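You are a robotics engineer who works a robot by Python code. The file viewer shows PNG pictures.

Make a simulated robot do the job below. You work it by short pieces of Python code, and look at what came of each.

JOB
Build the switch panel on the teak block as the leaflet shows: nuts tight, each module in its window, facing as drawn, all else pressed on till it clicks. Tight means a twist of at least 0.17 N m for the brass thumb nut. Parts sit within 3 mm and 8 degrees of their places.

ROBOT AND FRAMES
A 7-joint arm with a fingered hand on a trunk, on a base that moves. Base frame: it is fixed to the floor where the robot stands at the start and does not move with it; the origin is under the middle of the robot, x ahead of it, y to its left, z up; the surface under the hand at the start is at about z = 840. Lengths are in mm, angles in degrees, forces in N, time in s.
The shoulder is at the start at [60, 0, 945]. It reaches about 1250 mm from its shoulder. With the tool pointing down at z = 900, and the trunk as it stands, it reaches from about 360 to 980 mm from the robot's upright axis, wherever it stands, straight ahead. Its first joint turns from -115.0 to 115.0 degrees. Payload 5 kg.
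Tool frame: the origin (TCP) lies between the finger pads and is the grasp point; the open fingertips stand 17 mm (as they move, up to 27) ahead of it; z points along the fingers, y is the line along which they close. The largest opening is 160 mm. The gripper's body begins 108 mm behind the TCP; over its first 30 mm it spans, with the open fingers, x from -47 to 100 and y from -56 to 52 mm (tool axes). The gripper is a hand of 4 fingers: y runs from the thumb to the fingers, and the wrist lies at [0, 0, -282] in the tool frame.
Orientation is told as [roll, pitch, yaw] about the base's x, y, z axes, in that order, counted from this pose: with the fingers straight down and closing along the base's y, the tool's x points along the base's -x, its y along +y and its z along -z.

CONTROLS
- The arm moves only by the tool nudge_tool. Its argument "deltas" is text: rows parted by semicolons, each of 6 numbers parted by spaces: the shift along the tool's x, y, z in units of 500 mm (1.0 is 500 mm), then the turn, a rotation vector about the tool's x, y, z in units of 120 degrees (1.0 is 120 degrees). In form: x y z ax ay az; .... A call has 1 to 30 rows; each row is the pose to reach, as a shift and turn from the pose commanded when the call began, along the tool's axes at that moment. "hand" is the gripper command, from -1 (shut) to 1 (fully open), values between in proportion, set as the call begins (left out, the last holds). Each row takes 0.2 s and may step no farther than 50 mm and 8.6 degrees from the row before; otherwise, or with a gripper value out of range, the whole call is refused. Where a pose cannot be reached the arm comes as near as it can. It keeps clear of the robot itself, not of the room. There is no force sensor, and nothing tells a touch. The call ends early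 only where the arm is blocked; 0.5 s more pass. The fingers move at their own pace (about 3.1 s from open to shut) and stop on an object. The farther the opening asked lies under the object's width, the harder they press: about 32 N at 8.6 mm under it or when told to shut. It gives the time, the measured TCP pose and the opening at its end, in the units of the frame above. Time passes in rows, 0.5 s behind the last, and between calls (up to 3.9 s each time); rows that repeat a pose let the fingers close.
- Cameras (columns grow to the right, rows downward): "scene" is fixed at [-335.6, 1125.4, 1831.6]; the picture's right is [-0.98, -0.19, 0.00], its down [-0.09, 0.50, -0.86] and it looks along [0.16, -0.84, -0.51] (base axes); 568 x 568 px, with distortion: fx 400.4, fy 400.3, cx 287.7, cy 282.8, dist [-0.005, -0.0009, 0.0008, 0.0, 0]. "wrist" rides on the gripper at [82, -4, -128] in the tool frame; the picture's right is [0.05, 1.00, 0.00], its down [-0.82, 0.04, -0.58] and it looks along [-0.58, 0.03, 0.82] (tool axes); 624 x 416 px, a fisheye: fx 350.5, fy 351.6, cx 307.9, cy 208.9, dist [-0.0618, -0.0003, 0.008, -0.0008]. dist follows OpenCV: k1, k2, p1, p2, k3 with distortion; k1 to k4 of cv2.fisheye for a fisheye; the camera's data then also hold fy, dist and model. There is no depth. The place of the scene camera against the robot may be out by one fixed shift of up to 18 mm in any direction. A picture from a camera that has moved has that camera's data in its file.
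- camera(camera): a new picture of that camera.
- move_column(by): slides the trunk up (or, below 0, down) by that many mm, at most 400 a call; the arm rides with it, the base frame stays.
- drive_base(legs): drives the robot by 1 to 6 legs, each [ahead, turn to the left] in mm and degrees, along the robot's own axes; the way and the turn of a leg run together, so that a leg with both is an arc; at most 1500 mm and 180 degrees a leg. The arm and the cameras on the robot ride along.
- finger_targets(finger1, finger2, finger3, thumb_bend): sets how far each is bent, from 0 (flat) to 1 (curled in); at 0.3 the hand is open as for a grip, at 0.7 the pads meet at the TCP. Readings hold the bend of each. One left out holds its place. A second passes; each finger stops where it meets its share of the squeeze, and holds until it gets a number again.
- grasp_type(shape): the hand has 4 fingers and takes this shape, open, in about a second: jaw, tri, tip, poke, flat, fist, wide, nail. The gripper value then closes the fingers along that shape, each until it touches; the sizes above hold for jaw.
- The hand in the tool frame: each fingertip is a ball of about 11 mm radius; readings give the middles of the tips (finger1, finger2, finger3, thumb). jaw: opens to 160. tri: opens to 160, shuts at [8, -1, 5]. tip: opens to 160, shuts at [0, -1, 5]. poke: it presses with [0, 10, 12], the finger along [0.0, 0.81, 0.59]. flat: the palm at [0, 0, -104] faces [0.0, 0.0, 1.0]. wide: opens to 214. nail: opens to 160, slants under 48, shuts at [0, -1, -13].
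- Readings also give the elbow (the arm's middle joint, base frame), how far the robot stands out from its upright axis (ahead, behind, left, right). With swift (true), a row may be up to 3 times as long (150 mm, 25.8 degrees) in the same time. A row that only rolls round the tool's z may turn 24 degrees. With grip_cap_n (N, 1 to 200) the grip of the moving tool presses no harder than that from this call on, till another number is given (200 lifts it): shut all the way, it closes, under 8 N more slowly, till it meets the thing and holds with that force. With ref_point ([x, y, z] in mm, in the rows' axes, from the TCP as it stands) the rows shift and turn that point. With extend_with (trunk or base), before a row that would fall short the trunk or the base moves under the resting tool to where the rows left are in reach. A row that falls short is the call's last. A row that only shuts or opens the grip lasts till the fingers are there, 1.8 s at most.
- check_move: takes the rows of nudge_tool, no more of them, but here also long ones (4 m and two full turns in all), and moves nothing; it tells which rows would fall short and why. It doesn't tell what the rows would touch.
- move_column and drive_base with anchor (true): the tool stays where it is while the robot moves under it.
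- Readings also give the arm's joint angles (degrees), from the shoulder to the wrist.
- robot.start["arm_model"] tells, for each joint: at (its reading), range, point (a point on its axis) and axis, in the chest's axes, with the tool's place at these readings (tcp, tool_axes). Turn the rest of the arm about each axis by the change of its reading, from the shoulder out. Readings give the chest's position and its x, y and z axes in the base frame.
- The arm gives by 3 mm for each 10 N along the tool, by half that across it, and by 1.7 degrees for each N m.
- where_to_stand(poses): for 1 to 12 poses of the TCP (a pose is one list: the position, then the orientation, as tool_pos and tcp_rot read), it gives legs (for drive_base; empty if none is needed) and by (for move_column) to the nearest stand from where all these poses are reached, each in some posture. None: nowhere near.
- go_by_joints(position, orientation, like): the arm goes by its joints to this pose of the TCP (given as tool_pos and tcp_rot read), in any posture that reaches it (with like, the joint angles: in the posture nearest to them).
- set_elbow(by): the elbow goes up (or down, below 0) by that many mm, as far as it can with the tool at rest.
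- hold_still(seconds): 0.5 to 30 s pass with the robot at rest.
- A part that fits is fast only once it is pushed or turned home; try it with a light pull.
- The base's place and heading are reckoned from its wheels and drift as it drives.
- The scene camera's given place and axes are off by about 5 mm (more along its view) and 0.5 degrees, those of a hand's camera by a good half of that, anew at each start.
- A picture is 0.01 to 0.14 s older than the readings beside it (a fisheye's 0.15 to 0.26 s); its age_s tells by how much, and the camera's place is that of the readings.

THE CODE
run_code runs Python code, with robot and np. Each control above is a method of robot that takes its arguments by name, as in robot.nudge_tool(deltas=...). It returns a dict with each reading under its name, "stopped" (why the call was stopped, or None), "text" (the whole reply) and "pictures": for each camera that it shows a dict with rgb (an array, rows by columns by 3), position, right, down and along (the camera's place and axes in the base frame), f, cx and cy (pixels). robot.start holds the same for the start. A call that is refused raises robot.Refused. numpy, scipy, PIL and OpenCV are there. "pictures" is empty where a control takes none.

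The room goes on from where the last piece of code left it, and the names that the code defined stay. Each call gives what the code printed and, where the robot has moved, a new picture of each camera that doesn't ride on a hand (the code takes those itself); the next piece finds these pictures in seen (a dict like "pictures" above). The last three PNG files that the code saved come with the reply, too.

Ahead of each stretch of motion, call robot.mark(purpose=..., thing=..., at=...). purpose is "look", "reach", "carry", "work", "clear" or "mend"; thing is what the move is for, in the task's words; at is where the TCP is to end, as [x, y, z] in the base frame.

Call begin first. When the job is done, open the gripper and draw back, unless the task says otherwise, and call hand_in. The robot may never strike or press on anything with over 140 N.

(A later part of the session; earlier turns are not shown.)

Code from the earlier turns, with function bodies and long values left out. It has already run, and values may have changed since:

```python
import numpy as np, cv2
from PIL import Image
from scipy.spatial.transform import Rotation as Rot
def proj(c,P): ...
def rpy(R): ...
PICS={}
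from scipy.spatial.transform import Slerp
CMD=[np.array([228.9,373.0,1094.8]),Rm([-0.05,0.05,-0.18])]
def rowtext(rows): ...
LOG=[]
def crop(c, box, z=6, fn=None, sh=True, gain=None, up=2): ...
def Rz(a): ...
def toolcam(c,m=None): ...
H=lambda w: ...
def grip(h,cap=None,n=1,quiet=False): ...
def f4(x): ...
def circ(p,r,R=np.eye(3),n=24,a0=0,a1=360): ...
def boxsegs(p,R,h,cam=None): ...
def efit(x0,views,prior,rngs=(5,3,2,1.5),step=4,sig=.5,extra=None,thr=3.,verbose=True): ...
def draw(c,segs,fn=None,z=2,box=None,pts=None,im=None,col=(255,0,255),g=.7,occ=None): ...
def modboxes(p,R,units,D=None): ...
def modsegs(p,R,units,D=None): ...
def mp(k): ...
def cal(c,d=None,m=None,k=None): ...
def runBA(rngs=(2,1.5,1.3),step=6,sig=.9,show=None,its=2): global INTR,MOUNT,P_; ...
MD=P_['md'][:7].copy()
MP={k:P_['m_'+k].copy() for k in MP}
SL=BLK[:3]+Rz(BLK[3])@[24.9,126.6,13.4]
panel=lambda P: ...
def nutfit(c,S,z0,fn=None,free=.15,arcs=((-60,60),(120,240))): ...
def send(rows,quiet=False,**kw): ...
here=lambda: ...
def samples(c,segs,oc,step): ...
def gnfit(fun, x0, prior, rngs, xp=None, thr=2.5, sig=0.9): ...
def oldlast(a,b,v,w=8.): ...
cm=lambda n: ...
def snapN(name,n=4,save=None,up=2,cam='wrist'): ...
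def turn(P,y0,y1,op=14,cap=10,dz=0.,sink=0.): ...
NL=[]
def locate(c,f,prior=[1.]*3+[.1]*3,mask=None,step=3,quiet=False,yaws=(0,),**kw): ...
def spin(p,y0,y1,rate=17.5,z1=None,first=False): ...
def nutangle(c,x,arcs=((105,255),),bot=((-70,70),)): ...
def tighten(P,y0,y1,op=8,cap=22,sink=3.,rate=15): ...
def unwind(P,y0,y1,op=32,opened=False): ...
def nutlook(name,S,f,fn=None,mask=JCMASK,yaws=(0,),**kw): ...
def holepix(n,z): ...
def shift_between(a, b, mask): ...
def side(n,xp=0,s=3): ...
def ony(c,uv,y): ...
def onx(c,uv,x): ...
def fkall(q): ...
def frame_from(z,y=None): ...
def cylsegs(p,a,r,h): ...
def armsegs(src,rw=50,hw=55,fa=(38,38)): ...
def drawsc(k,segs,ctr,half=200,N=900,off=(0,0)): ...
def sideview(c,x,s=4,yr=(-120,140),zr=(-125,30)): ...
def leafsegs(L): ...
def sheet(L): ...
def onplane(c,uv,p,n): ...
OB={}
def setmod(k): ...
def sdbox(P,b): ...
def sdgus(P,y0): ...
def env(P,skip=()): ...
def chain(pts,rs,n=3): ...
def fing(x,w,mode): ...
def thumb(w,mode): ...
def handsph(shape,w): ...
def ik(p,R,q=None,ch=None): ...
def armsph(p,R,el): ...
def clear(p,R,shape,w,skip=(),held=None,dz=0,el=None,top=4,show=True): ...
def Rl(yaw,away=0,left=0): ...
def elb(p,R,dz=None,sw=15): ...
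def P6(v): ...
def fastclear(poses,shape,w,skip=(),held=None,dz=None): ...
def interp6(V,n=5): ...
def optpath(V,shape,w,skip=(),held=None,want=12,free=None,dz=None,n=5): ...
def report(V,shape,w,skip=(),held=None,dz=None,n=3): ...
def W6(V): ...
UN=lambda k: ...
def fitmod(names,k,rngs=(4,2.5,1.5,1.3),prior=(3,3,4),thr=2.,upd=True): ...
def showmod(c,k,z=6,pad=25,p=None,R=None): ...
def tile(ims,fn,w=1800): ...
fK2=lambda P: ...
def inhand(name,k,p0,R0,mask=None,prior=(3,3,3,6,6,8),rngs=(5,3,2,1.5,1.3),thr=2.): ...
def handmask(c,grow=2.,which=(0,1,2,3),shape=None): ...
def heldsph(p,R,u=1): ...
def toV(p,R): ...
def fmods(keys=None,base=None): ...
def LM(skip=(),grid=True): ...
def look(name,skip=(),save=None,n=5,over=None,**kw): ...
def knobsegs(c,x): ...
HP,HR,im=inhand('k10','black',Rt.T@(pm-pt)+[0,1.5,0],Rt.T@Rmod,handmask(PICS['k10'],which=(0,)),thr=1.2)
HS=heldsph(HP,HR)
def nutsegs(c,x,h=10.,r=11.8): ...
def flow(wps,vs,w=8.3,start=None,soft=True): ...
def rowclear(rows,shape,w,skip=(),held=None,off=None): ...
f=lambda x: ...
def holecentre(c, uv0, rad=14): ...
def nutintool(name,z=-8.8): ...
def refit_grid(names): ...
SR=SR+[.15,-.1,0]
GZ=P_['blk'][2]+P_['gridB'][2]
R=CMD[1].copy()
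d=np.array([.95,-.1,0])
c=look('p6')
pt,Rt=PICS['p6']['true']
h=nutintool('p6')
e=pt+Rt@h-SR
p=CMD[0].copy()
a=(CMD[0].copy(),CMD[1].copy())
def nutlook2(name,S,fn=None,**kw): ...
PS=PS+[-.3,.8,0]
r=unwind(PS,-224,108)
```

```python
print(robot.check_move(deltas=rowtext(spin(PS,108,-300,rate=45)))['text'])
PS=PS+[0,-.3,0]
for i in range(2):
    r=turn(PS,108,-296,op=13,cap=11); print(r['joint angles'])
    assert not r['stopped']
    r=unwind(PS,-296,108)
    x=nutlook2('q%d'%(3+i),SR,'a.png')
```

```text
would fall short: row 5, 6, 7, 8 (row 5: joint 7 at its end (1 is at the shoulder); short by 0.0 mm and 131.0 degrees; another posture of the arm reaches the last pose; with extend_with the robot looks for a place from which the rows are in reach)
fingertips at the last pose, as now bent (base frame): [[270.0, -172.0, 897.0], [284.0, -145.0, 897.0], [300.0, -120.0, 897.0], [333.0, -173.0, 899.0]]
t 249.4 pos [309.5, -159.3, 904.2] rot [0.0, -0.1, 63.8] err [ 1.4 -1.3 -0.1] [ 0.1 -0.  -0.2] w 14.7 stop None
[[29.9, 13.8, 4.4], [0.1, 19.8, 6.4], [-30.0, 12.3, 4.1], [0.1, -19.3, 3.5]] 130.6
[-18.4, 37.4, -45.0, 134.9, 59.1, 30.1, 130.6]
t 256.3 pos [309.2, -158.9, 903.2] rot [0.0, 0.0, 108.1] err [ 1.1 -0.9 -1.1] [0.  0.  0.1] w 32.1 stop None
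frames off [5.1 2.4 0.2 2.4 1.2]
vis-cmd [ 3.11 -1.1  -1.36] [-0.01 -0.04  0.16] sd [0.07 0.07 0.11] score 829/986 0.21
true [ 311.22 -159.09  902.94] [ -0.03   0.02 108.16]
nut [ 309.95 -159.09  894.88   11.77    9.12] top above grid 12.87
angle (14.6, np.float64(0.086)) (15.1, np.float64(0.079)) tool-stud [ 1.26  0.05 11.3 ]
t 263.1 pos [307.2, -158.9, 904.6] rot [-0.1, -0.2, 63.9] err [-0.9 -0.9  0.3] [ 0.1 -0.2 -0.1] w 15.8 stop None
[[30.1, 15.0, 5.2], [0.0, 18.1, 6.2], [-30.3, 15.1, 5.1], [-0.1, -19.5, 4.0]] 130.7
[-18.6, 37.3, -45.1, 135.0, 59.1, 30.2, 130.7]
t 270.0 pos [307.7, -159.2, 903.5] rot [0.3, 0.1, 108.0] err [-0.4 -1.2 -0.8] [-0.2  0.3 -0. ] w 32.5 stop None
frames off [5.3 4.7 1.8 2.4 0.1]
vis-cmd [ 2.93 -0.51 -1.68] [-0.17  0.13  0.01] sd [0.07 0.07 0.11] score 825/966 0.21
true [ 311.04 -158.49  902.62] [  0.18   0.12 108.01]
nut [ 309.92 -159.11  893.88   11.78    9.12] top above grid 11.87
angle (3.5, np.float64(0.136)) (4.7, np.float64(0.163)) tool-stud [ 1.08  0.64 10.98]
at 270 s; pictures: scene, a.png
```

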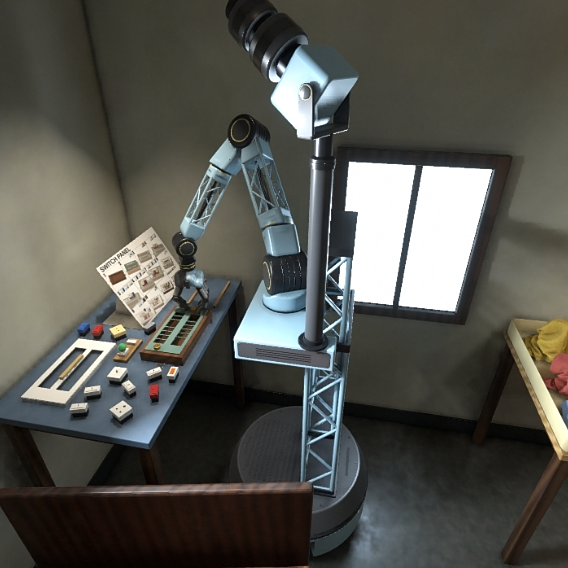

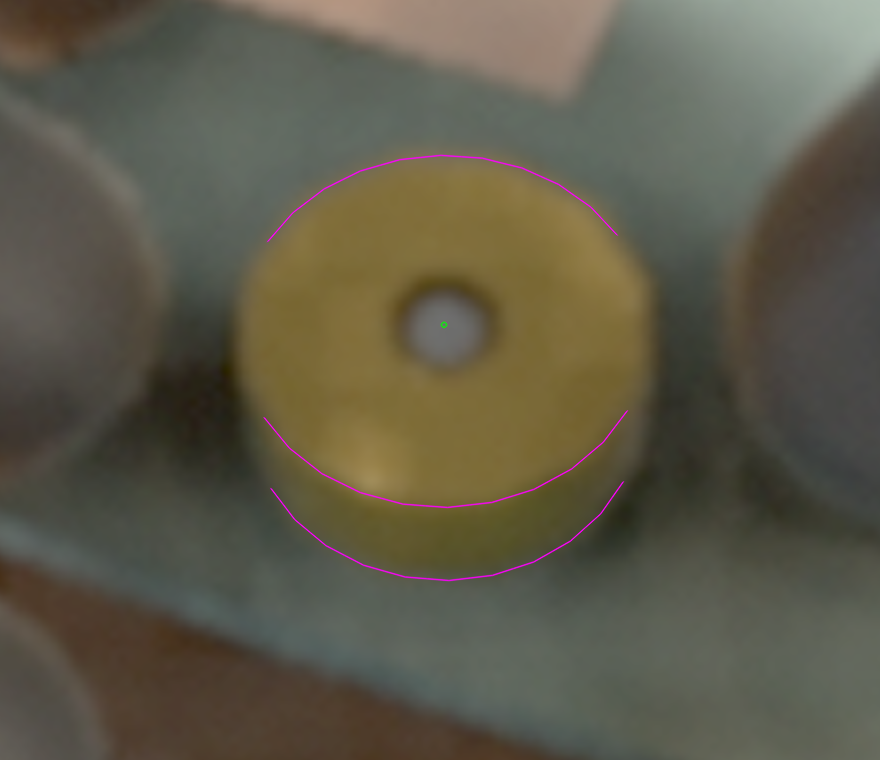

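```python
t0=[l for l in LOG if 335<l[1][0]<355 and 85<l[1][1]<100]
ev=[]
for l in t0: 
    if l[0]>100: print(round(l[0],1),'z %.1f yaw %.0f'%(l[1][2],rpy(l[2])[2]),'err',np.round(l[3],1),np.round(l[4][2],1),'w',l[5])
for k in ['j%d'%i for i in range(8,28)]+['t1']:
    cc=PICS[k]
    if 'd' not in cc: print(k,'-',cc['tool_pos'],cc['tcp_rot'][2],cc['gripper_width']); continue
    c=cal(cc)
    import io,contextlib
    with contextlib.redirect_stdout(io.StringIO()): x=nutfit(c,SL,GZ+10.5)
    print(k,cc['tool_pos'][2],cc['tcp_rot'][2],cc['gripper_width'],cc['fingertips'][0],cc['fingertips'][1],'h %.2f'%(x[2]-GZ),nutangle(c,x,arcs=((125,235),)),nutangle(c,x,arcs=()))
```

```text
102.1 z 903.0 yaw 117 err [ 0.9 -0.4 -1.4] -0.2 w 15.6
107.2 z 903.0 yaw 88 err [-0.1  0.5  0.4] 0.0 w 33.8
112.9 z 903.0 yaw 117 err [1.6 0.3 0.3] -0.3 w 14.7
116.5 z 903.0 yaw -18 err [-0.2 -0.2 -0.6] 0.3 w 31.6
120.2 z 900.0 yaw 177 err [ 1.6 -0.1  2.8] 0.1 w 15.8
123.5 z 903.0 yaw -18 err [-0.8  0.3 -0.5] -0.0 w 31.5
127.8 z 900.0 yaw 177 err [-0.7  0.3  2.5] 0.3 w 14.9
128.9 z 903.0 yaw 177 err [ 1.1  0.4 -1.3] 0.2 w 27.9
129.8 z 920.0 yaw 177 err [0.2 0.2 0.3] 0.2 w 30.7
134.4 z 883.4 yaw -15 err [-0.3 -0.8 -0.2] -0.1 w 36.2
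136.7 z 883.1 yaw -15 err [ 0.3  1.1 -1.1] -0.1 w 14.6
138.3 z 883.1 yaw -45 err [ 0.1  0.6 -0.5] 0.4 w 14.4
139.9 z 883.1 yaw -45 err [-0.3  0.5  0.2] 0.1 w 33.3
140.8 z 883.1 yaw -12 err [-0.1  0.  -0.1] 0.1 w 32.8
143.2 z 883.1 yaw -27 err [-0.2  0.5  0.4] 0.2 w 15.9
144.9 z 883.1 yaw -42 err [ 0.4  1.  -0.2] 0.4 w 14.9
147.3 z 883.1 yaw -42 err [ 0.8 -0.3 -1.1] 0.1 w 29.6
148.4 z 913.1 yaw -42 err [-0.8  0.9 -1.3] 0.1 w 30.1
152.6 z 906.5 yaw 30 err [ 0.  -0.3 -0.3] 0.1 w 22.9
154.5 z 893.5 yaw 30 err [-0.2 -0.4 11.3] 0.1 w 17.3
156.3 z 893.5 yaw -15 err [ 1.2 -1.5  9.8] 0.3 w 17.4
157.7 z 933.5 yaw -15 err [-0.1 -1.8 -1.5] 0.1 w 28.4
j8 902.1 87.9 34.7 [29.5, 28.4, 6.4] [-0.1, 27.9, 5.3] h 12.26 (28.3, np.float64(0.1)) (28.6, np.float64(0.074))
j9 902.0 88.3 34.2 [30.0, 28.8, 5.7] [0.0, 26.6, 6.1] h 11.76 (9.6, np.float64(0.137)) (10.6, np.float64(0.121))
j10 903.4 88.0 33.8 [30.5, 27.4, 6.6] [0.6, 28.3, 6.3] h 10.77 (22.9, np.float64(0.147)) (22.5, np.float64(0.147))
j11 903.3 116.7 14.7 [29.8, 15.0, 6.0] [0.0, 18.4, 6.4] h 9.65 (5.5, np.float64(0.102)) (4.4, np.float64(0.099))
j12 902.4 -17.7 31.6 [29.9, 25.8, 5.7] [0.7, 26.8, 6.7] h 10.11 (3.8, np.float64(0.124)) (4.5, np.float64(0.114))
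j13 902.8 177.1 15.8 [29.6, 15.2, 4.9] [-0.2, 18.5, 7.8] h 10.34 (21.1, np.float64(0.116)) (20.2, np.float64(0.122))
j14 902.5 -18.0 31.5 [30.1, 26.3, 6.5] [0.3, 26.0, 5.7] h 10.00 (22.2, np.float64(0.132)) (23.4, np.float64(0.125))
j15 902.5 177.3 14.9 [29.6, 13.8, 6.2] [0.9, 20.5, 6.0] h 9.59 (23.6, np.float64(0.084)) (29.0, np.float64(0.053))
j16 901.7 177.2 27.9 [30.7, 22.4, 6.2] [0.2, 26.3, 6.6] h 9.82 (22.7, np.float64(0.086)) (25.8, np.float64(0.072))
j17 883.2 -15.1 36.2 [30.2, 124.4, -14.1] [0.4, 27.5, -11.4] h 9.88 (22.1, np.float64(0.119)) (22.9, np.float64(0.122))
j18 882.0 -15.1 14.6 [29.4, 104.8, 0.9] [-0.2, 16.3, -12.6] h 9.86 (21.2, np.float64(0.089)) (19.8, np.float64(0.068))
j19 882.6 -44.6 14.4 [29.4, 104.8, 0.9] [-0.2, 16.3, -12.6] h 10.08 (23.7, np.float64(0.125)) (23.1, np.float64(0.124))
j20 883.3 -44.9 33.3 [30.6, 122.0, -12.2] [0.0, 26.9, -12.1] h 10.18 (25.1, np.float64(0.135)) (25.3, np.float64(0.139))
j21 883.5 -26.8 15.9 [30.4, 95.2, 4.5] [-0.1, 17.6, -11.3] h 9.97 (14.7, np.float64(0.073)) (16.1, np.float64(0.055))
j22 883.5 -26.7 15.9 [31.0, 93.9, 3.9] [-0.1, 17.6, -11.3] h 9.92 (14.7, np.float64(0.1)) (14.3, np.float64(0.085))
j23 882.9 -41.6 14.9 [31.0, 93.9, 3.9] [0.0, 16.5, -11.6] h 10.26 (16.1, np.float64(0.139)) (16.3, np.float64(0.153))
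j24 882.9 -41.7 14.8 [31.0, 93.9, 3.9] [0.0, 16.5, -11.6] h 10.15 (15.3, np.float64(0.107)) (17.4, np.float64(0.119))
j25 882.0 -41.9 29.6 [29.7, 119.9, -10.8] [0.1, 21.4, -15.2] h 10.22 (15.8, np.float64(0.138)) (15.1, np.float64(0.135))
j26 906.2 30.1 22.9 [30.1, 118.3, -10.2] [-0.3, 15.3, 4.5] h 9.84 (14.2, np.float64(0.098)) (14.5, np.float64(0.087))
j27 903.3 -14.7 17.4 [30.0, 114.6, -5.3] [-0.6, 17.4, 5.9] h 10.04 (13.6, np.float64(0.103)) (12.3, np.float64(0.12))
t1 - [349.7, 92.2, 932.0] -14.9 28.4
at 270 s; pictures: none, as the robot has not moved
```

```python
r=turn(PS,108,-296,op=13,cap=11); assert not r['stopped']
r=unwind(PS,-296,108)
x=nutlook2('q5',SR,'a.png')
```

```text
t 276.9 pos [309.2, -159.2, 904.5] rot [-0.1, 0.0, 63.6] err [ 1.1 -1.2  0.2] [-0.  -0.1 -0.4] w 14.3 stop None
[[29.8, 14.7, 4.8], [0.0, 17.4, 6.1], [-29.6, 15.6, 5.3], [0.0, -19.1, 2.9]] 131.0
t 283.8 pos [307.0, -158.6, 904.6] rot [0.1, -0.2, 108.0] err [-1.1 -0.6  0.3] [0.2 0.2 0. ] w 33.4 stop None
frames off [0.5 0.5 1.8 0.5 0.6]
vis-cmd [ 2.33 -0.8  -1.48] [ 0.18  0.05 -0.01] sd [0.07 0.08 0.11] score 832/973 0.19
true [ 310.44 -158.79  902.82] [ -0.01  -0.18 107.99]
nut [ 309.96 -159.08  893.01   11.77    9.08] top above grid 11.0
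angle (9.9, np.float64(0.142)) (9.7, np.float64(0.152)) tool-stud [ 0.48  0.35 11.18]
at 284 s; pictures: scene, a.png
```

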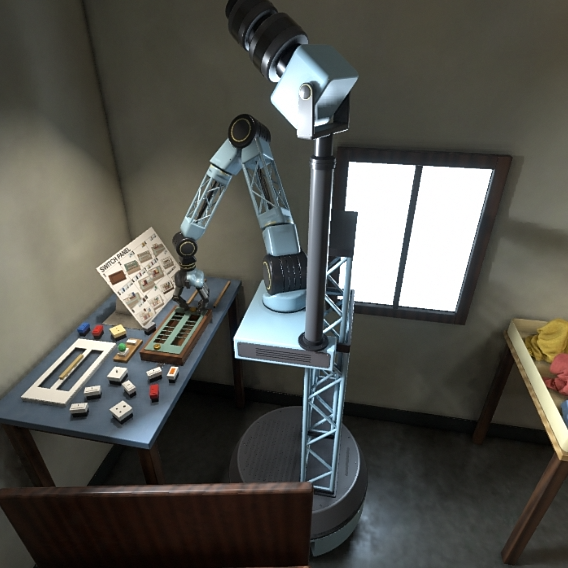

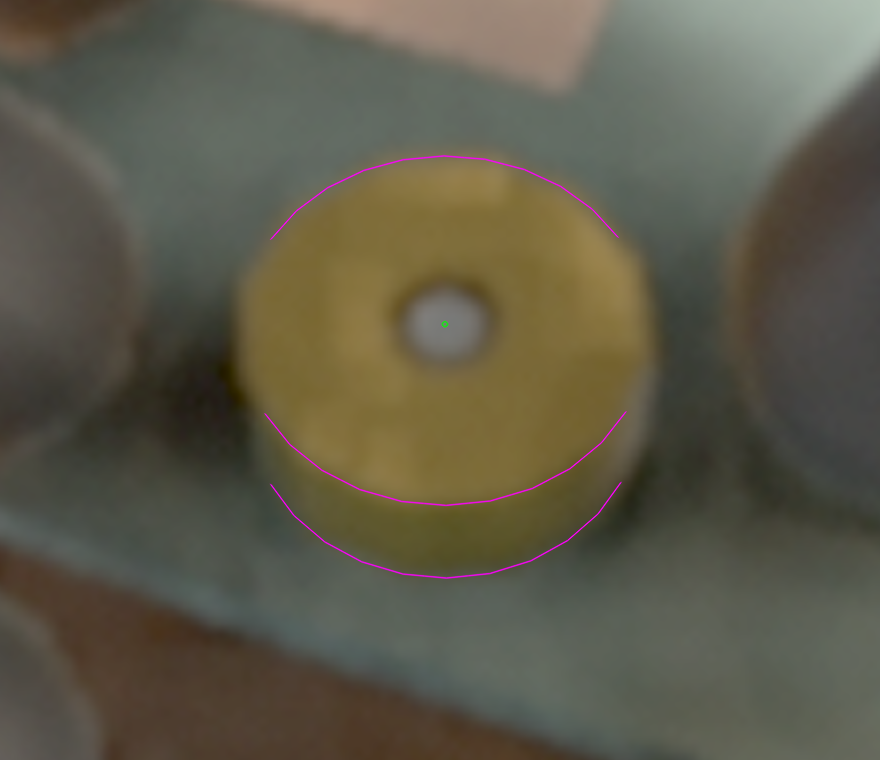

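```python
r=turn(PS,108,-296,op=12,cap=12); assert not r['stopped']
p=CMD[0].copy()
r=send([(p+[0,0,.5],Rl(-296)),(p+[0,0,3],Rl(-293)),(p+[0,0,6],Rl(-285))],hand=H(36))
r=robot.grasp_type(shape='nail'); LAST=r
PN_=np.array([PS[0],PS[1],884.6])
rows=spin(p+[0,0,6],-285,-160,rate=14,z1=p[2]+2)+[(np.r_[PN_[:2],900],Rl(-152)),(np.r_[PN_[:2],893],Rl(-148)),(np.r_[PN_[:2],888],Rl(-147)),(PN_+[0,0,1],Rl(-147)),(PN_,Rl(-147))]
r=send(rows,hand=H(34)); print(r['fingertips'],r['joint angles'])
x=nutlook2('q6',SR,'a.png',save='q6.png')
```

```text
t 290.4 pos [307.9, -159.6, 904.6] rot [-0.5, 0.0, 64.0] err [-0.2 -1.6  0.3] [-0.2 -0.4  0. ] w 15.7 stop None
[[29.7, 14.7, 5.0], [0.4, 17.8, 6.6], [-29.1, 15.6, 4.8], [0.4, -18.4, 3.2]] 130.0
t 292.5 pos [308.2, -158.4, 907.7] rot [0.0, 0.2, 74.8] err [ 0.1 -0.4 -2.6] [-0.2  0.1 -0.2] w 35.4 stop None
t 296.7 pos [308.0, -157.5, 881.9] rot [0.3, 0.2, -147.0] err [-0.1  0.5 -2.7] [-0.1 -0.3 -0. ] w 34.8 stop None
[[29.9, 122.3, -13.3], [-0.5, 27.0, -12.0], [-29.8, 124.7, -13.8], [-0.1, -31.1, -13.6]] [12.8, 31.2, -8.7, 135.0, 18.1, 14.5, 18.9]
frames off [1.8 0.7 4.5 0.3 0.7]
vis-cmd [ 0.77  0.61 -1.5 ] [-0.03 -0.26  0.01] sd [0.06 0.04 0.08] score 423/477 0.16
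true [ 308.88 -157.37  883.1 ] [   0.17    0.2  -146.99]
nut [ 309.57 -158.64  891.38   11.85    9.31] top above grid 9.37
angle (6.4, np.float64(0.107)) (7.1, np.float64(0.128)) tool-stud [-1.08  1.76 -8.54]
at 297 s; pictures: scene, q6.png, a.png
```

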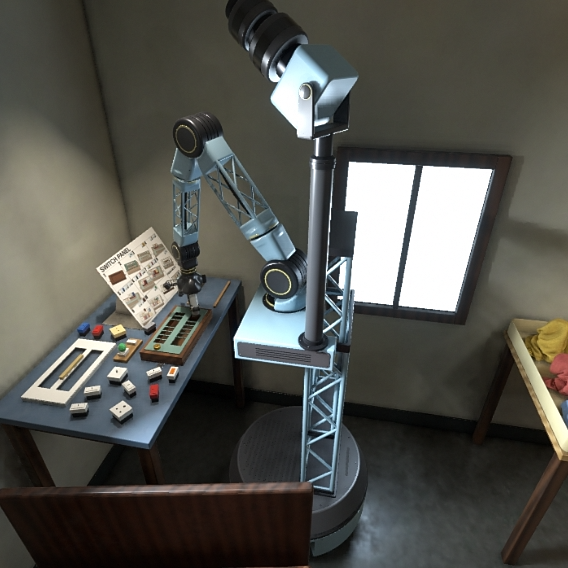

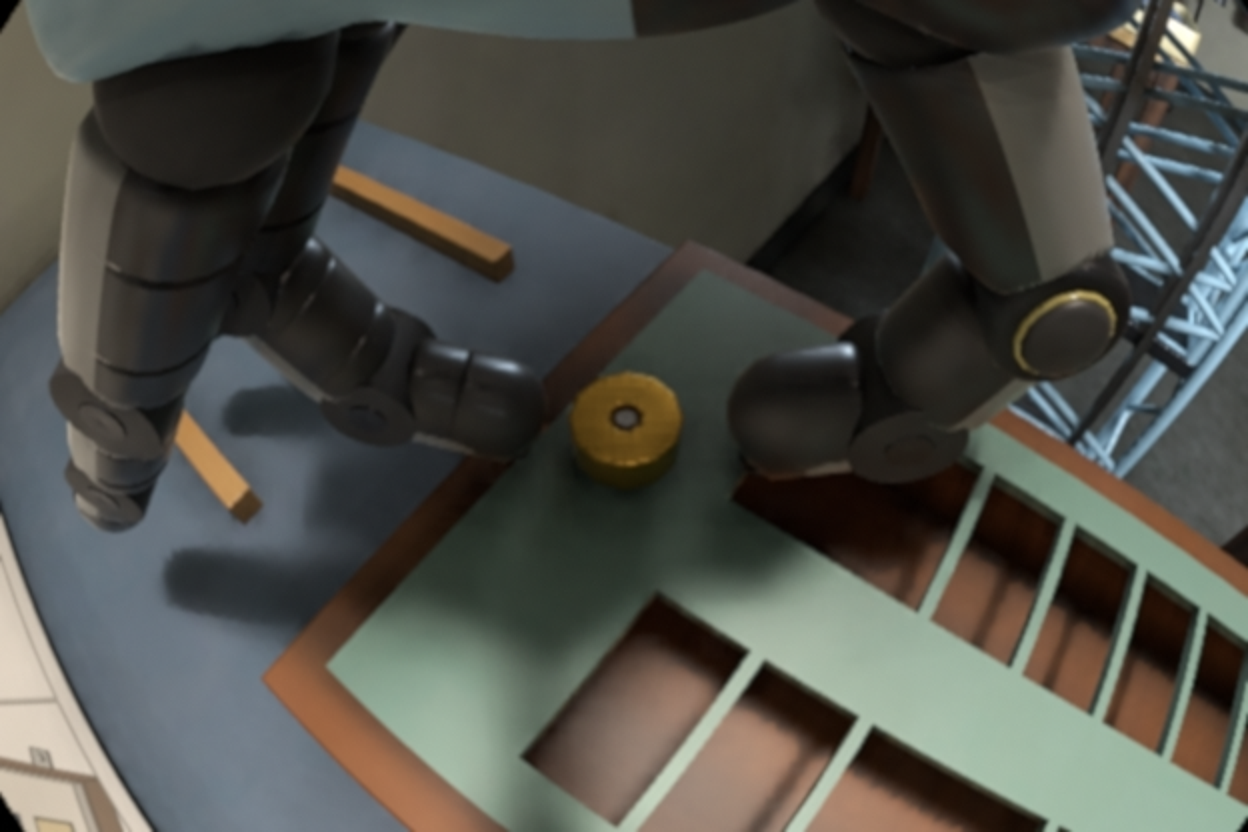

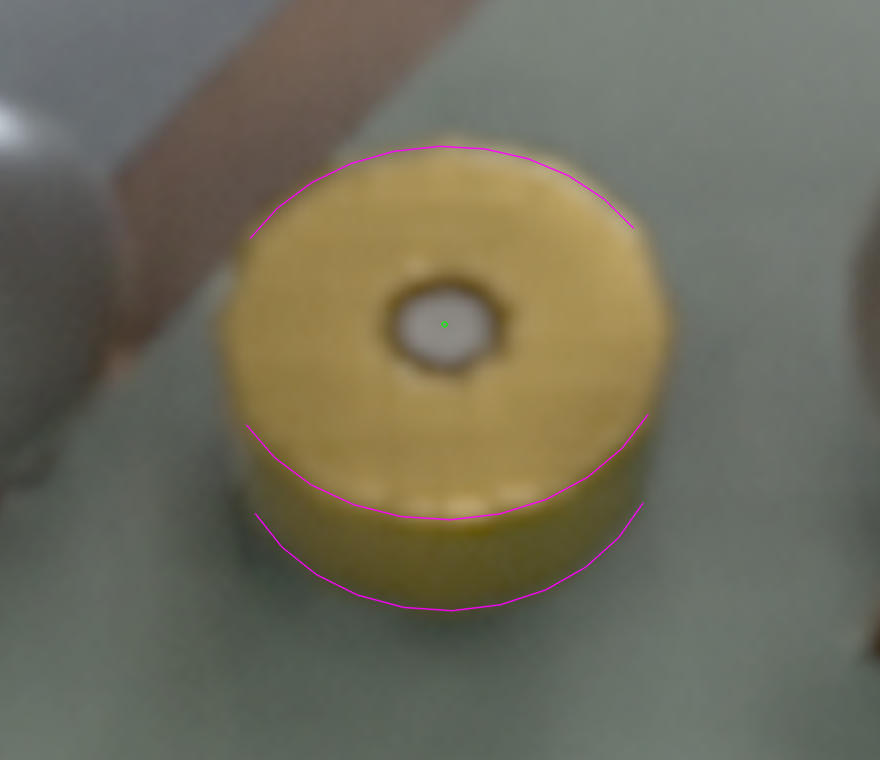

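```python
PN_=PN_+[.6,-.9,0]
a=(PN_,Rl(-147))
r=send([a,a,a,a]+spin(PN_,-147,-246,rate=11)+[(PN_,Rl(-251.5)),(PN_,Rl(-252))],hand=-1,grip_cap_n=28); print(r['fingertips'])
NL.append(891.8); x=nutlook2('q7',SR,'a.png')
r=send([(PN_,Rl(-260)),(PN_,Rl(-266.5)),(PN_,Rl(-267))]); print(r['fingertips'])
x=nutlook2('q8',SR,'b.png')
tile([crop(PICS[k],(530,330,750,520),8) for k in('q6','q7','q8')],'c.png',w=2800)
```

```text
t 300.1 pos [309.5, -161.7, 886.8] rot [0.0, 0.1, 108.5] err [ 0.8 -2.8  2.2] [-0.1 -0.   0.5] w 13.2 stop None
[[29.6, 107.9, -0.5], [-0.3, 17.6, -10.4], [-29.3, 94.6, 5.1], [-0.3, -20.3, -15.3]]
frames off [0.3 1.6 1.4 0.8 4.1]
vis-cmd [ 2.94 -2.42  1.59] [ 0.   -0.21  0.78] sd [0.06 0.07 0.09] score 750/913 0.21
true [ 311.65 -161.31  886.19] [ -0.2    0.06 108.78]
nut [ 310.05 -159.06  892.54   11.76    9.25] top above grid 10.53
angle (18.6, np.float64(0.137)) (18.7, np.float64(0.145)) tool-stud [ 1.69 -2.17 -5.44]
t 300.9 pos [308.7, -162.9, 886.4] rot [-0.4, -0.1, 92.9] err [-0.  -4.   1.8] [ 0.1 -0.4 -0.1] w 12.8 stop None
[[29.6, 107.9, -0.5], [0.1, 17.4, -11.1], [-29.3, 94.6, 5.1], [-0.3, -20.3, -15.3]]
frames off [5.6 8.3 0.9 0.3 1.3]
vis-cmd [ 1.97 -3.6   1.51] [ 0.06 -0.35  0.69] sd [0.06 0.08 0.1 ] score 746/905 0.21
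true [ 310.67 -162.49  886.11] [-0.35 -0.04 93.69]
nut [ 310.   -159.1   892.45   11.77    9.33] top above grid 10.44
angle (20.9, np.float64(0.102)) (21.3, np.float64(0.097)) tool-stud [ 0.72 -3.35 -5.53]
at 301 s; pictures: scene, a.png, b.png
```

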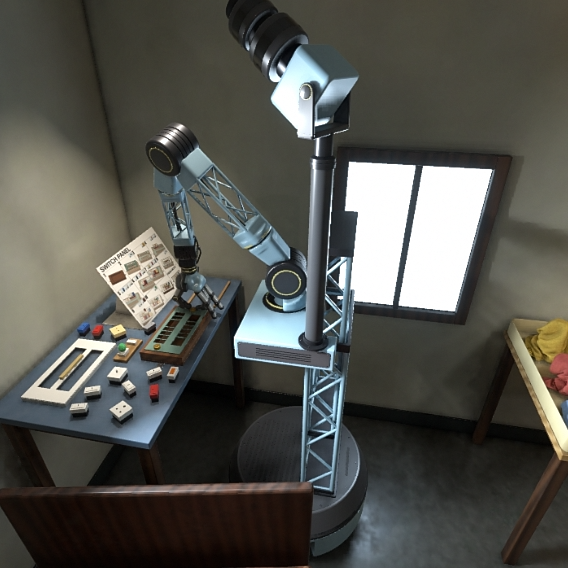

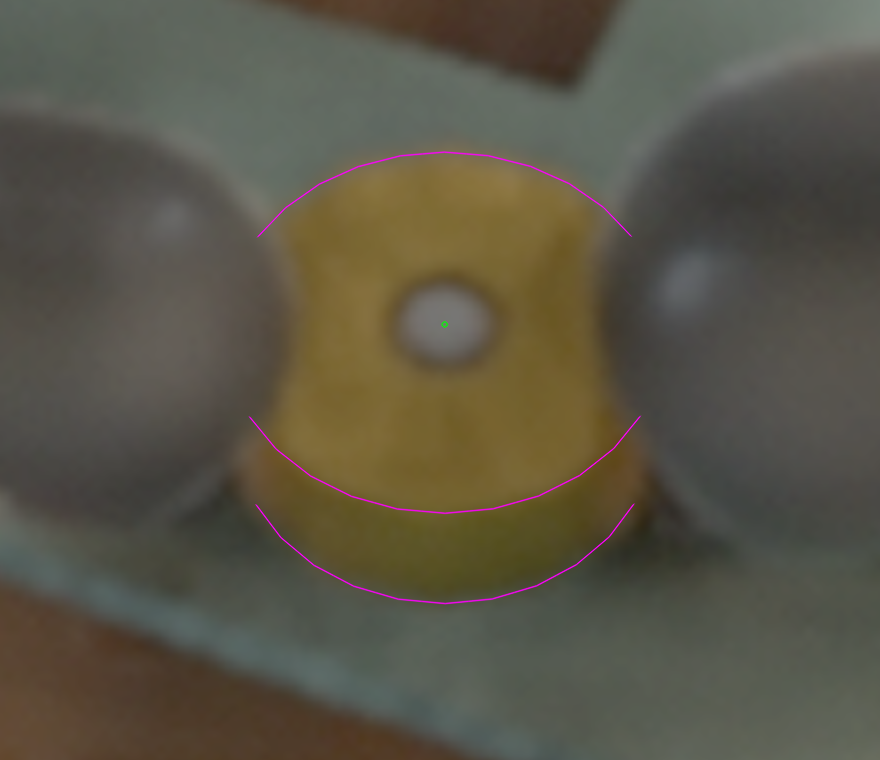

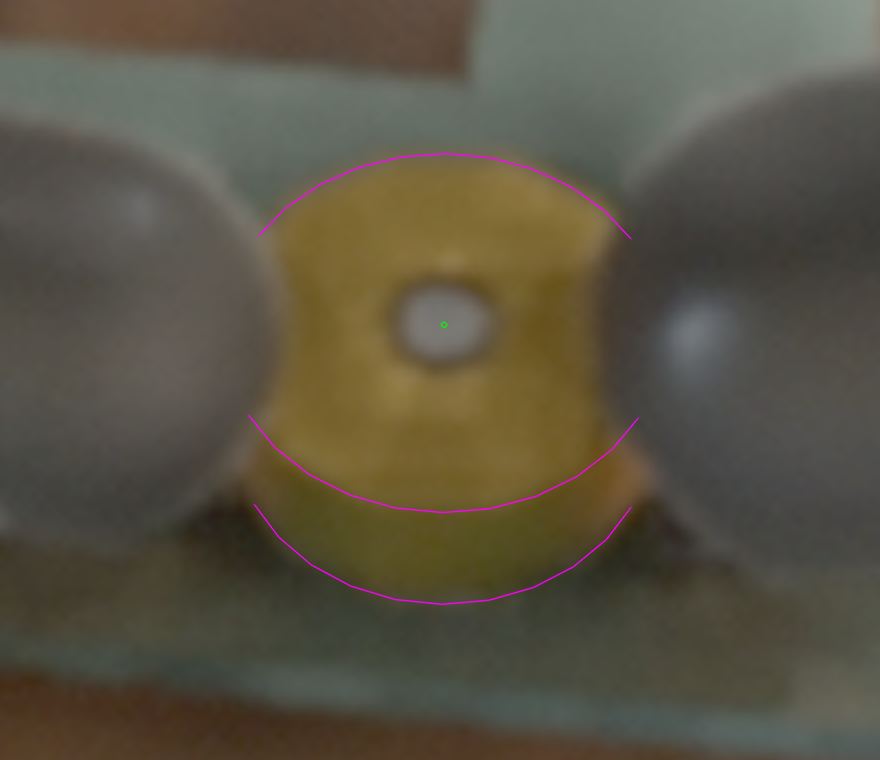

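```python
cs=[cal(PICS[k]) for k in('q6','q7','q8')]
def mkv(c):
    cc=dict(c); cc['mask']=None; v=c['position']-SR; a=np.degrees(np.arctan2(v[1],v[0]))
    return lambda x:(cc,circ(x[:3],11.8,np.eye(3),10,a-45,a+45)+circ(x[:3],11.8,np.eye(3),10,a+135,a+225))
x,sd=efit([SR[0],SR[1],892],[mkv(c) for c in cs],[1,1,2],rngs=(2.5,1.5,1.3),step=1.5,thr=1.2); print('right nut',x,x[2]-GZ,sd)
SR=np.r_[x[:2],SR[2]]
OB['nutL']=(np.r_[SL[:2],887],np.eye(3),np.array([10.5,10.5,5])); OB['nutR']=(np.r_[SR[:2],887],np.eye(3),np.array([10.5,10.5,5]))
def pickclear(k,yaw,w=64,z=872.5,gone=(),away=0,top=3):
    p=np.r_[MP[k][:2],z]; R=Rl(yaw,away); o=clear(p,R,'jaw',w,('table',k)+tuple(gone),el=elb(p,R),show=False)
    print(k,round(yaw,1),' '.join('%s/%s %.0f'%(a,b,d) for d,a,b in o[:top]))
for k in MP:
    for s_ in(-90,90): pickclear(k,(MP[k][2]+s_+240)%360-240,gone=() if k in('wh1','wh2','wh3','wh4','org') else ('wh1','wh2','org','wh4'))
```

```text
n,med|r| [(40, 0.36), (40, 0.2), (39, 0.24)]
right nut [ 309.71 -158.46  891.62] 9.604283927235429 [0.07 0.05 0.08]
sock -206.6 f3/redA 20 f2/redA 28 f1/redA 46
sock -26.6 th/redA 32 f3/wh3 49 f2/wh3 78
redA -156.2 th/sock 49 f1/dim 75 f3/block 79
redA 23.8 f3/sock 21 f2/sock 50 f1/sock 79
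wh1 -225.1 f3/org -16 f2/org 0 f1/block 6
wh1 -45.1 th/org 1 f1/wh2 9 f2/wh2 15
org -174.3 f2/block -1 f1/block 2 f3/block 9
org 5.7 f3/redA -0 th/block 5 f2/redA 17
wh2 -123.5 f2/dim -6 f3/dim 8 f1/dim 8
wh2 56.5 th/dim -5 f3/sock 1 f1/redA 4
wh3 -72.3 f3/cover 3 f2/cover 25 f3/wh4 39
wh3 107.7 f1/wh4 18 th/cover 23 f3/sock 33
wh4 -66.2 f3/cover 3 f1/wh3 10 f2/cover 13
wh4 113.8 f1/dim 2 th/cover 10 f2/wh2 23
dim -90.1 f1/cover 41 f2/cover 42 f3/cover 42
dim 89.9 th/cover 43 f1/lug 64 f1/block 65
yel -38.8 palm/leaf -6 th/leaf -6 f3/redB -1
yel -218.8 f1/leaf -11 palm/leaf -5 f2/leaf -5
redB -170.9 th/cover -1 f1/blue 7 palm/leaf 22
redB 9.1 f3/cover -2 f2/cover -1 f1/cover 2
blue -179.9 cam/wall -36 th/cover 5 palm/wall 18
blue 0.1 f1/cover 3 f2/cover 7 f1/redB 18
grey -19.0 f1/holder 14 th/block 16 f3/yel 18
grey -199.0 f3/block -11 f1/leaf 11 f1/plate 15
black -6.3 wrist/wall 6 palm/wall 8 f3/wall 12
black -186.3 cam/wall -43 wrist/wall 6 palm/wall 8
at 301 s; pictures: none, as the robot has not moved
```

```python
robot.mark(purpose='clear',thing='second brass nut',at=[310,-159,915])
p=CMD[0].copy(); R=CMD[1].copy()
r=send([(p+[0,0,1.5],R),(p+[0,0,2.5],R),(p+[0,0,14],Rz(3)@R),(p+[0,2,28],Rz(8)@R),(p+[0,4,33],Rz(11)@R)],hand=H(40))
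r=robot.grasp_type(shape='jaw'); LAST=r
def yawpath(pts,y0,y1,away=0):
    P=np.array([CMD[0]]+list(pts),float); s=np.r_[0,np.cumsum(np.linalg.norm(np.diff(P,axis=0),axis=1))]; out=[]
    for i in range(1,len(P)):
        for t in (.5,1): out.append((P[i-1]*(1-t)+P[i]*t,Rl(y0+(y1-y0)*(s[i-1]*(1-t)+s[i]*t)/s[-1],away*t if i==len(P)-1 else 0)))
    return out
k='wh3'; yw=MP[k][2]-90
robot.mark(purpose='reach',thing='white switch',at=[465,391,873])
OFF=np.array([1.0,-.5,-1.2])
W=yawpath([[315,-80,945],[350,120,960],[430,320,950],np.r_[MP[k][:2],912]-OFF],-256,yw)
rows=flow(W,45,w=8.4); cl=rowclear(rows,'jaw',110); assert cl>8
r=send(rows,hand=H(60)); print(r['joint angles'])
c=look('m1',save='m1.png',over='a.png'); fitmod(['m1'],k); Image.fromarray(showmod('m1',k,z=8)).save('b.png')
```

```text
t 302.4 pos [308.5, -156.1, 916.4] rot [-0.1, 0.0, 104.2] err [-0.2 -1.2 -1.2] [ 0.  -0.1  0.2] w 37.3 stop None
rows 24 least clearance 16.9 ('f2', 'block') at [ 310. -151.  918.]
t 308.5 pos [465.0, 391.2, 914.1] rot [0.0, -0.2, -72.1] err [0.5 0.2 0.9] [-0.2 -0.1  0.2] w 59.2 stop None
[-33.2, 43.5, 1.4, 97.8, -1.7, 38.9, 17.4]
vis-cmd [0.48 1.02 0.04] [-0.16  0.11  0.26] sd [0.09 0.07 0.13] score 918/1174 0.28
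true [464.97 392.04 913.24] [ -0.16  -0.12 -72.07]
n,med|r| [(133, 0.23)]
wh3 [463.13 389.8   17.75] [0.05 0.04 0.17]
at 309 s; pictures: scene, m1.png, a.png, b.png
```

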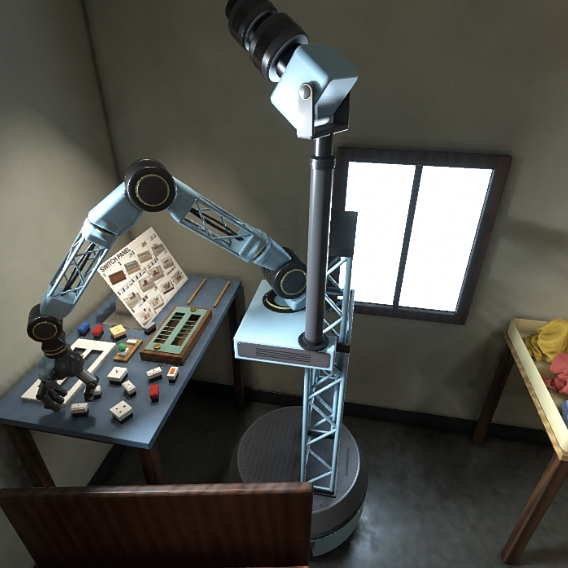

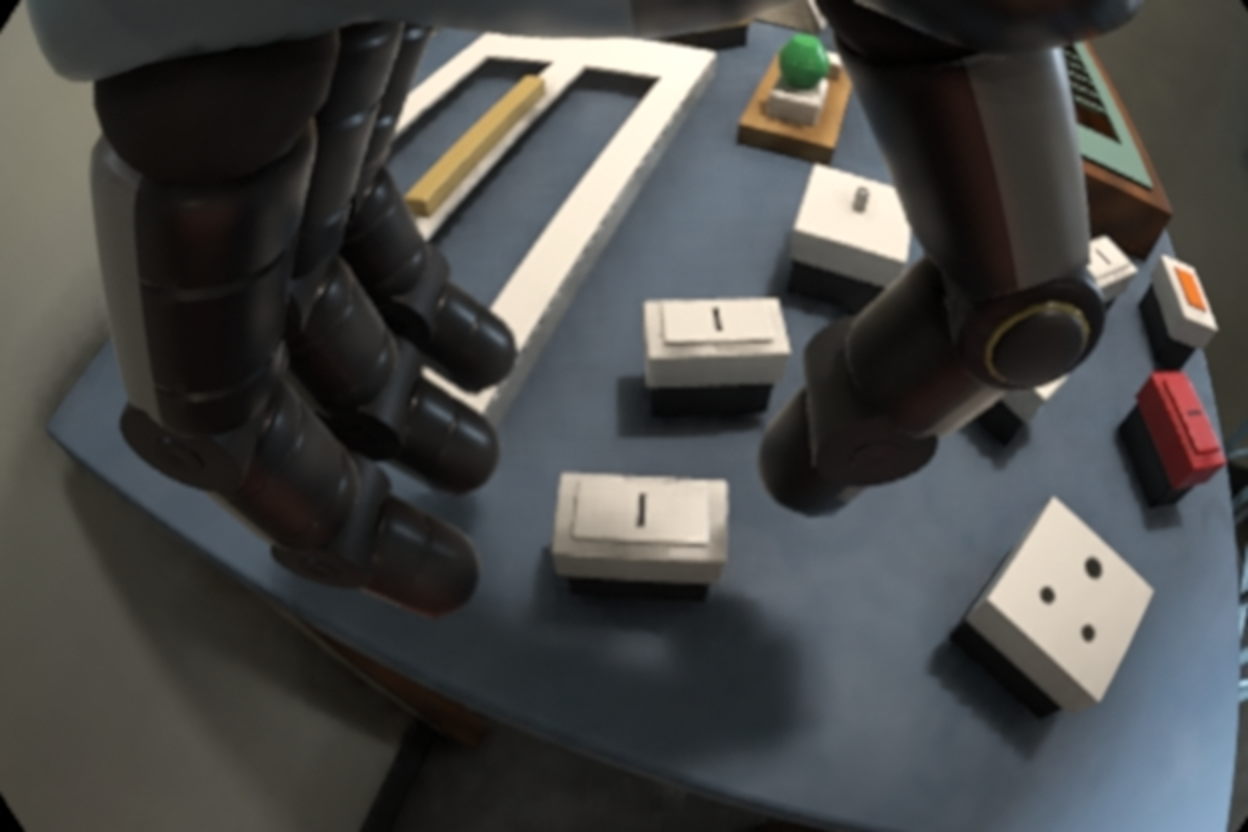

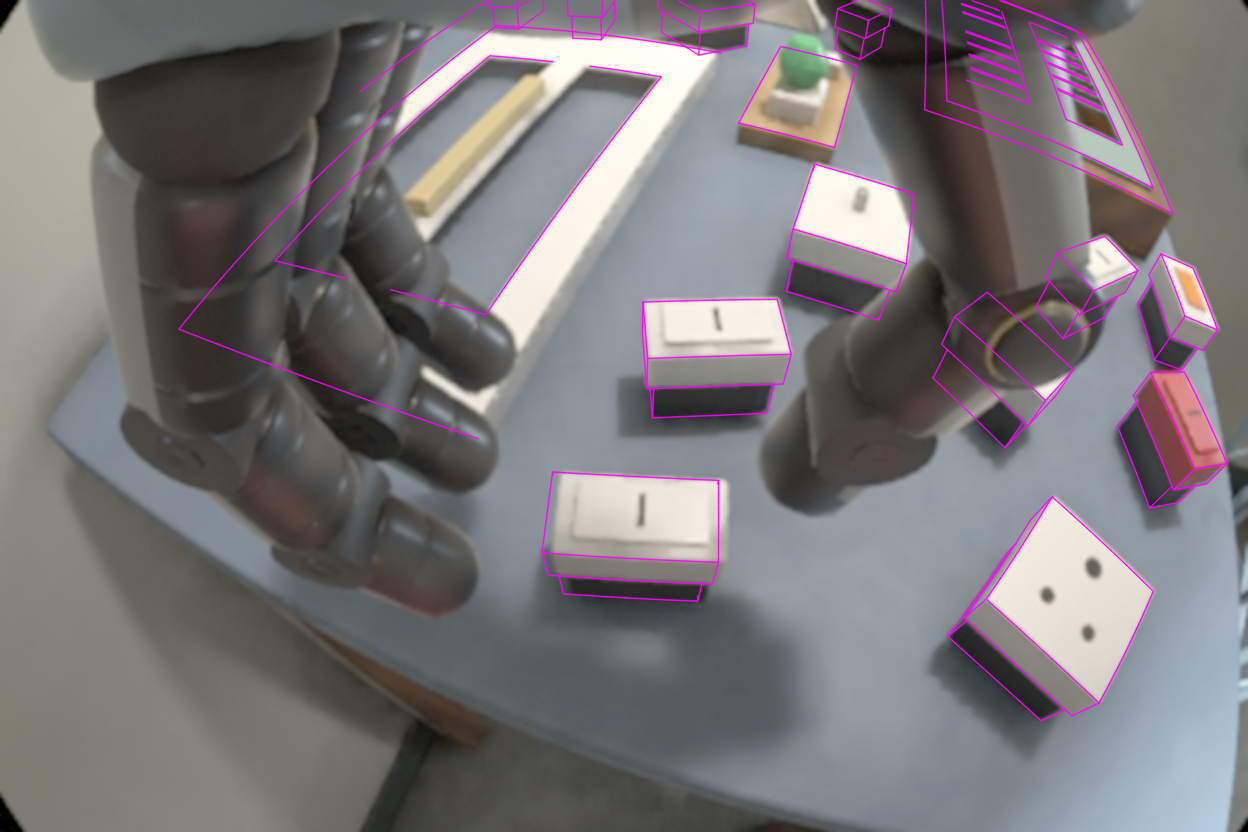

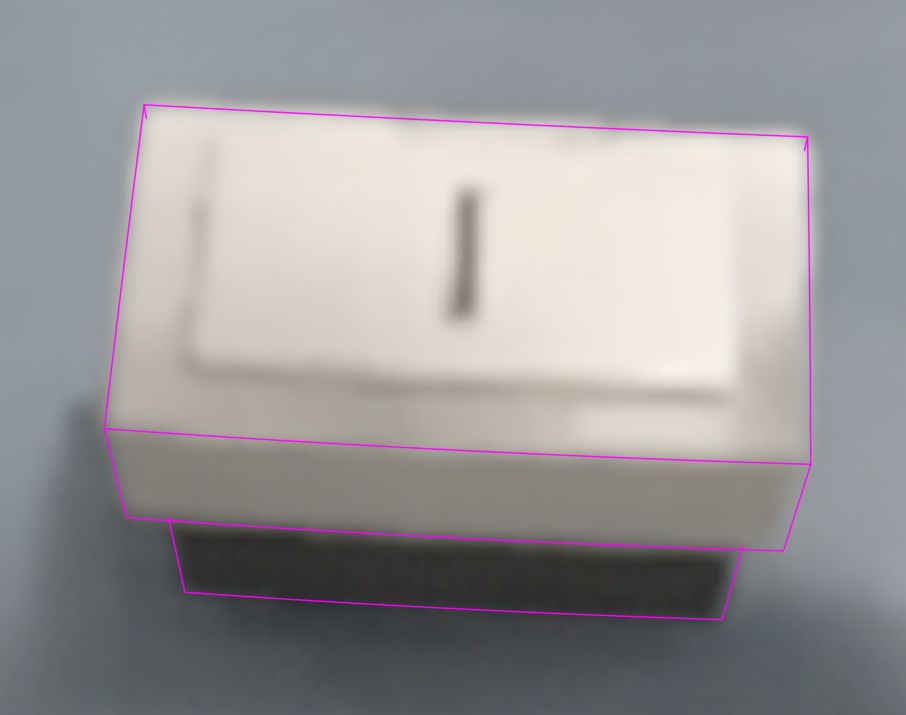

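```python
SLOT={'wh3':(1,3.5),'wh4':(1,2.5),'org':(1,1.5),'wh1':(1,.5),'dim':(1,-1),'wh2':(1,-2.5),'blue':(1,-3.5),'sock':(-1,3),'redA':(-1,1.5),'black':(-1,.5),'grey':(-1,-.5),'redB':(-1,-1.5),'yel':(-1,-3)}
NAME={'wh3':'white switch','wh4':'white switch','wh1':'white switch','wh2':'white switch','org':'orange indicator module','dim':'dimmer module','blue':'blue switch','sock':'three-pin socket','redA':'red switch','redB':'red switch','black':'black fuse-holder module','grey':'grey blank module','yel':'yellow socket'}
def win(k):
    g=P_['blk'][:4]+P_['gridB']; R=Rz(g[3]); return g[:3]+R@[SLOT[k][0]*34.07,SLOT[k][1]*25.6,MD[2]],R
print(win('wh3'))
def descend_grip(name,k,z=874.5,ty=0.,yaw=None,cap=12,op=34,R=None):
    global HP,HR,HS
    pt,Rt=PICS[name]['true']; off=pt-CMD[0]; pm,Rmod=mp(k)
    if R is None:
        R=CMD[1].copy(); y=rpy(R)[2]; R=Rz(((MP[k][2]-y)%180-90) if yaw is None else (yaw-y+180)%360-180)@R
    tgt=np.r_[MP[k][:2],z]-R@[0,ty,0]; tgt[2]=z; q=tgt-off; p=CMD[0].copy()
    mid=np.r_[q[:2],min(p[2]-4,q[2]+24)]
    r=send(flow([(mid,R),(q,R)],[14,11]))
    r=grip(H(op),cap=cap,n=2)
    HP,HR=R.T@(pm-tgt)+[0,2.5,-1.2],R.T@Rmod; HS=heldsph(HP,HR,UN(k)); return r
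def carry(k,via,yaw,gap=6,off=(.8,.3,-1.),vs=42,lift=(8,22,40)):
    # to a hover with the module upright, its bottom gap mm over the grid
    pw,Rw=win(k); R=Rw@HR.T
    if abs((rpy(R)[2]-yaw+180)%360-180)>90: R=Rz(180)@R
    tgt=pw+[0,0,MD[5]+gap]-R@HP-np.array(off); p=CMD[0].copy(); Ra=CMD[1].copy()
    robot.mark(purpose='carry',thing=NAME[k],at=[round(float(v)) for v in tgt-[0,0,gap+14]])
    rows=[(p+[0,0,z],Ra) for z in lift]; P=np.array([rows[-1][0]]+list(via)+[tgt+[0,0,14]],float)
    s=np.r_[0,np.cumsum(np.linalg.norm(np.diff(P,axis=0),axis=1))]; sl_=Slerp([0,s[-1]],Rot.from_matrix([Ra,R]))
    W=[(P[i],sl_(s[i]).as_matrix()) for i in range(1,len(P))]+[(tgt,R)]
    fl=flow(W,[vs]*(len(W)-1)+[12],w=8.4,start=rows[-1]); rows+=fl
    MP.pop(k,None); OB.pop(k,None)
    cl=rowclear(rows[1:-4],'jaw',40,skip=('table',),held=HS); return rows,cl
def modlook(name,k,save=None,fn='a.png',thr=2.,loc=True,z=6):
    global HP,HR
    cc=snapN(name,6,save=save); cc['shape']=LAST['shape']; cal(cc)
    HP,HR,im=inhand(name,k,HP,HR,handmask(cc,which=(0,)),thr=thr)
    m=handmask(cc).astype(np.uint8); tc=toolcam(cc)
    cv2.fillConvexPoly(m,cv2.convexHull(proj(tc,np.array(modsegs(HP,HR,UN(k))).reshape(-1,3)).astype(np.int32)),1); m=cv2.dilate(m,np.ones((3,3),np.uint8))>0
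    c=locate(cc,LM(),mask=m); pt,Rt=cc['true']; pm=pt+Rt@HP; Rmod=Rt@HR; pw,Rw=win(k)
    if (Rw.T@Rmod)[0,0]<0: Rw=Rw@Rz(180)
    bot=pm+Rmod@[0,0,-MD[2]-MD[5]]; a=np.degrees(Rot.from_matrix(Rmod@Rw.T).as_rotvec())
    print('top-win',pm-pw,'bottom-win xy',(bot-pw)[:2],'bottom over grid %.1f'%(bot[2]-GZ),'angles',a)
    if fn:
        ws=[q for q in boxsegs(pw-[0,0,MD[2]],Rw,[21.2,11.05+12.8*(UN(k)-1),0]) if np.linalg.norm(q[0]-q[1])>1]
        i2=draw(c,ws,None,z=z,col=(0,255,255),g=.55,occ=modboxes(pm,Rmod,UN(k))); draw(c,modsegs(pm,Rmod,UN(k)),fn,z=z,im=i2,box=(430,300,830,640),occ=modboxes(pm,Rmod,UN(k)))
    return pm,Rmod,pw,Rw
k='wh3'
r=descend_grip('m1',k); assert 35.5<r['gripper_width']<46
rows,cl=carry(k,[[440,330,942],[372,130,945]],-90); assert cl>4
r=send(rows); print(r['fingertips'],r['joint angles'])
pm,Rmod,pw,Rw=modlook('m2',k,save='m2.png')
```

```text
(array([356.3 ,  56.8 , 897.45]), array([[ 1.  ,  0.01,  0.  ],
       [-0.01,  1.  , -0.  ],
       [-0.  ,  0.  ,  1.  ]]))
t 310.3 pos [461.7, 388.1, 871.6] rot [-0.1, -0.1, -72.2] err [-1.  -0.7 -2.9] [-0.1  0.1  0. ] w 59.2 stop None
t 311.8 pos [461.9, 388.5, 873.6] rot [0.0, -0.1, -72.2] err [-0.8 -0.3 -0.9] [-0.1 -0.   0. ] w 38.7 stop None
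tips [[30.0, 24.0, 5.0], [0.2, 35.1, 6.8], [-29.4, 23.8, 5.1], [0.1, -30.0, 3.1]] [0.64, 0.58, 0.63, 0.6]
rows 10 least clearance 15.3 ('held', 'nutL') at [368. 111. 942.]
t 315.3 pos [352.8, 55.2, 923.2] rot [0.0, 0.2, -90.2] err [-0.2 -1.3 -0.3] [ 0.2 -0.   0.1] w 35.6 stop None
[[30.0, 24.0, 5.0], [-0.1, 33.3, 7.2], [-29.4, 23.8, 5.1], [-0.1, -31.1, 4.0]] [-8.2, 27.0, -1.6, 132.4, 2.6, 20.7, 4.4]
frames off [1.5 1.  3.8 1.1 2.  2.2]
n,med|r| [(104, 0.23)]
in hand wh3 [-0.93  4.12  0.43] moved [-0.93  1.62  0.8   0.76  2.45 -0.19] sd [0.13 0.06 0.21 0.28 0.28 0.23]
vis-cmd [-0.67 -0.22 -1.11] [ 0.25  0.14 -0.01] sd [0.06 0.06 0.07] score 822/1024 0.23
top-win [ 0.15 -1.46 24.46] bottom-win xy [-0.39  0.19] bottom over grid 5.1 angles [2.71 0.89 0.18]
at 315 s; pictures: scene, m2.png, a.png
```

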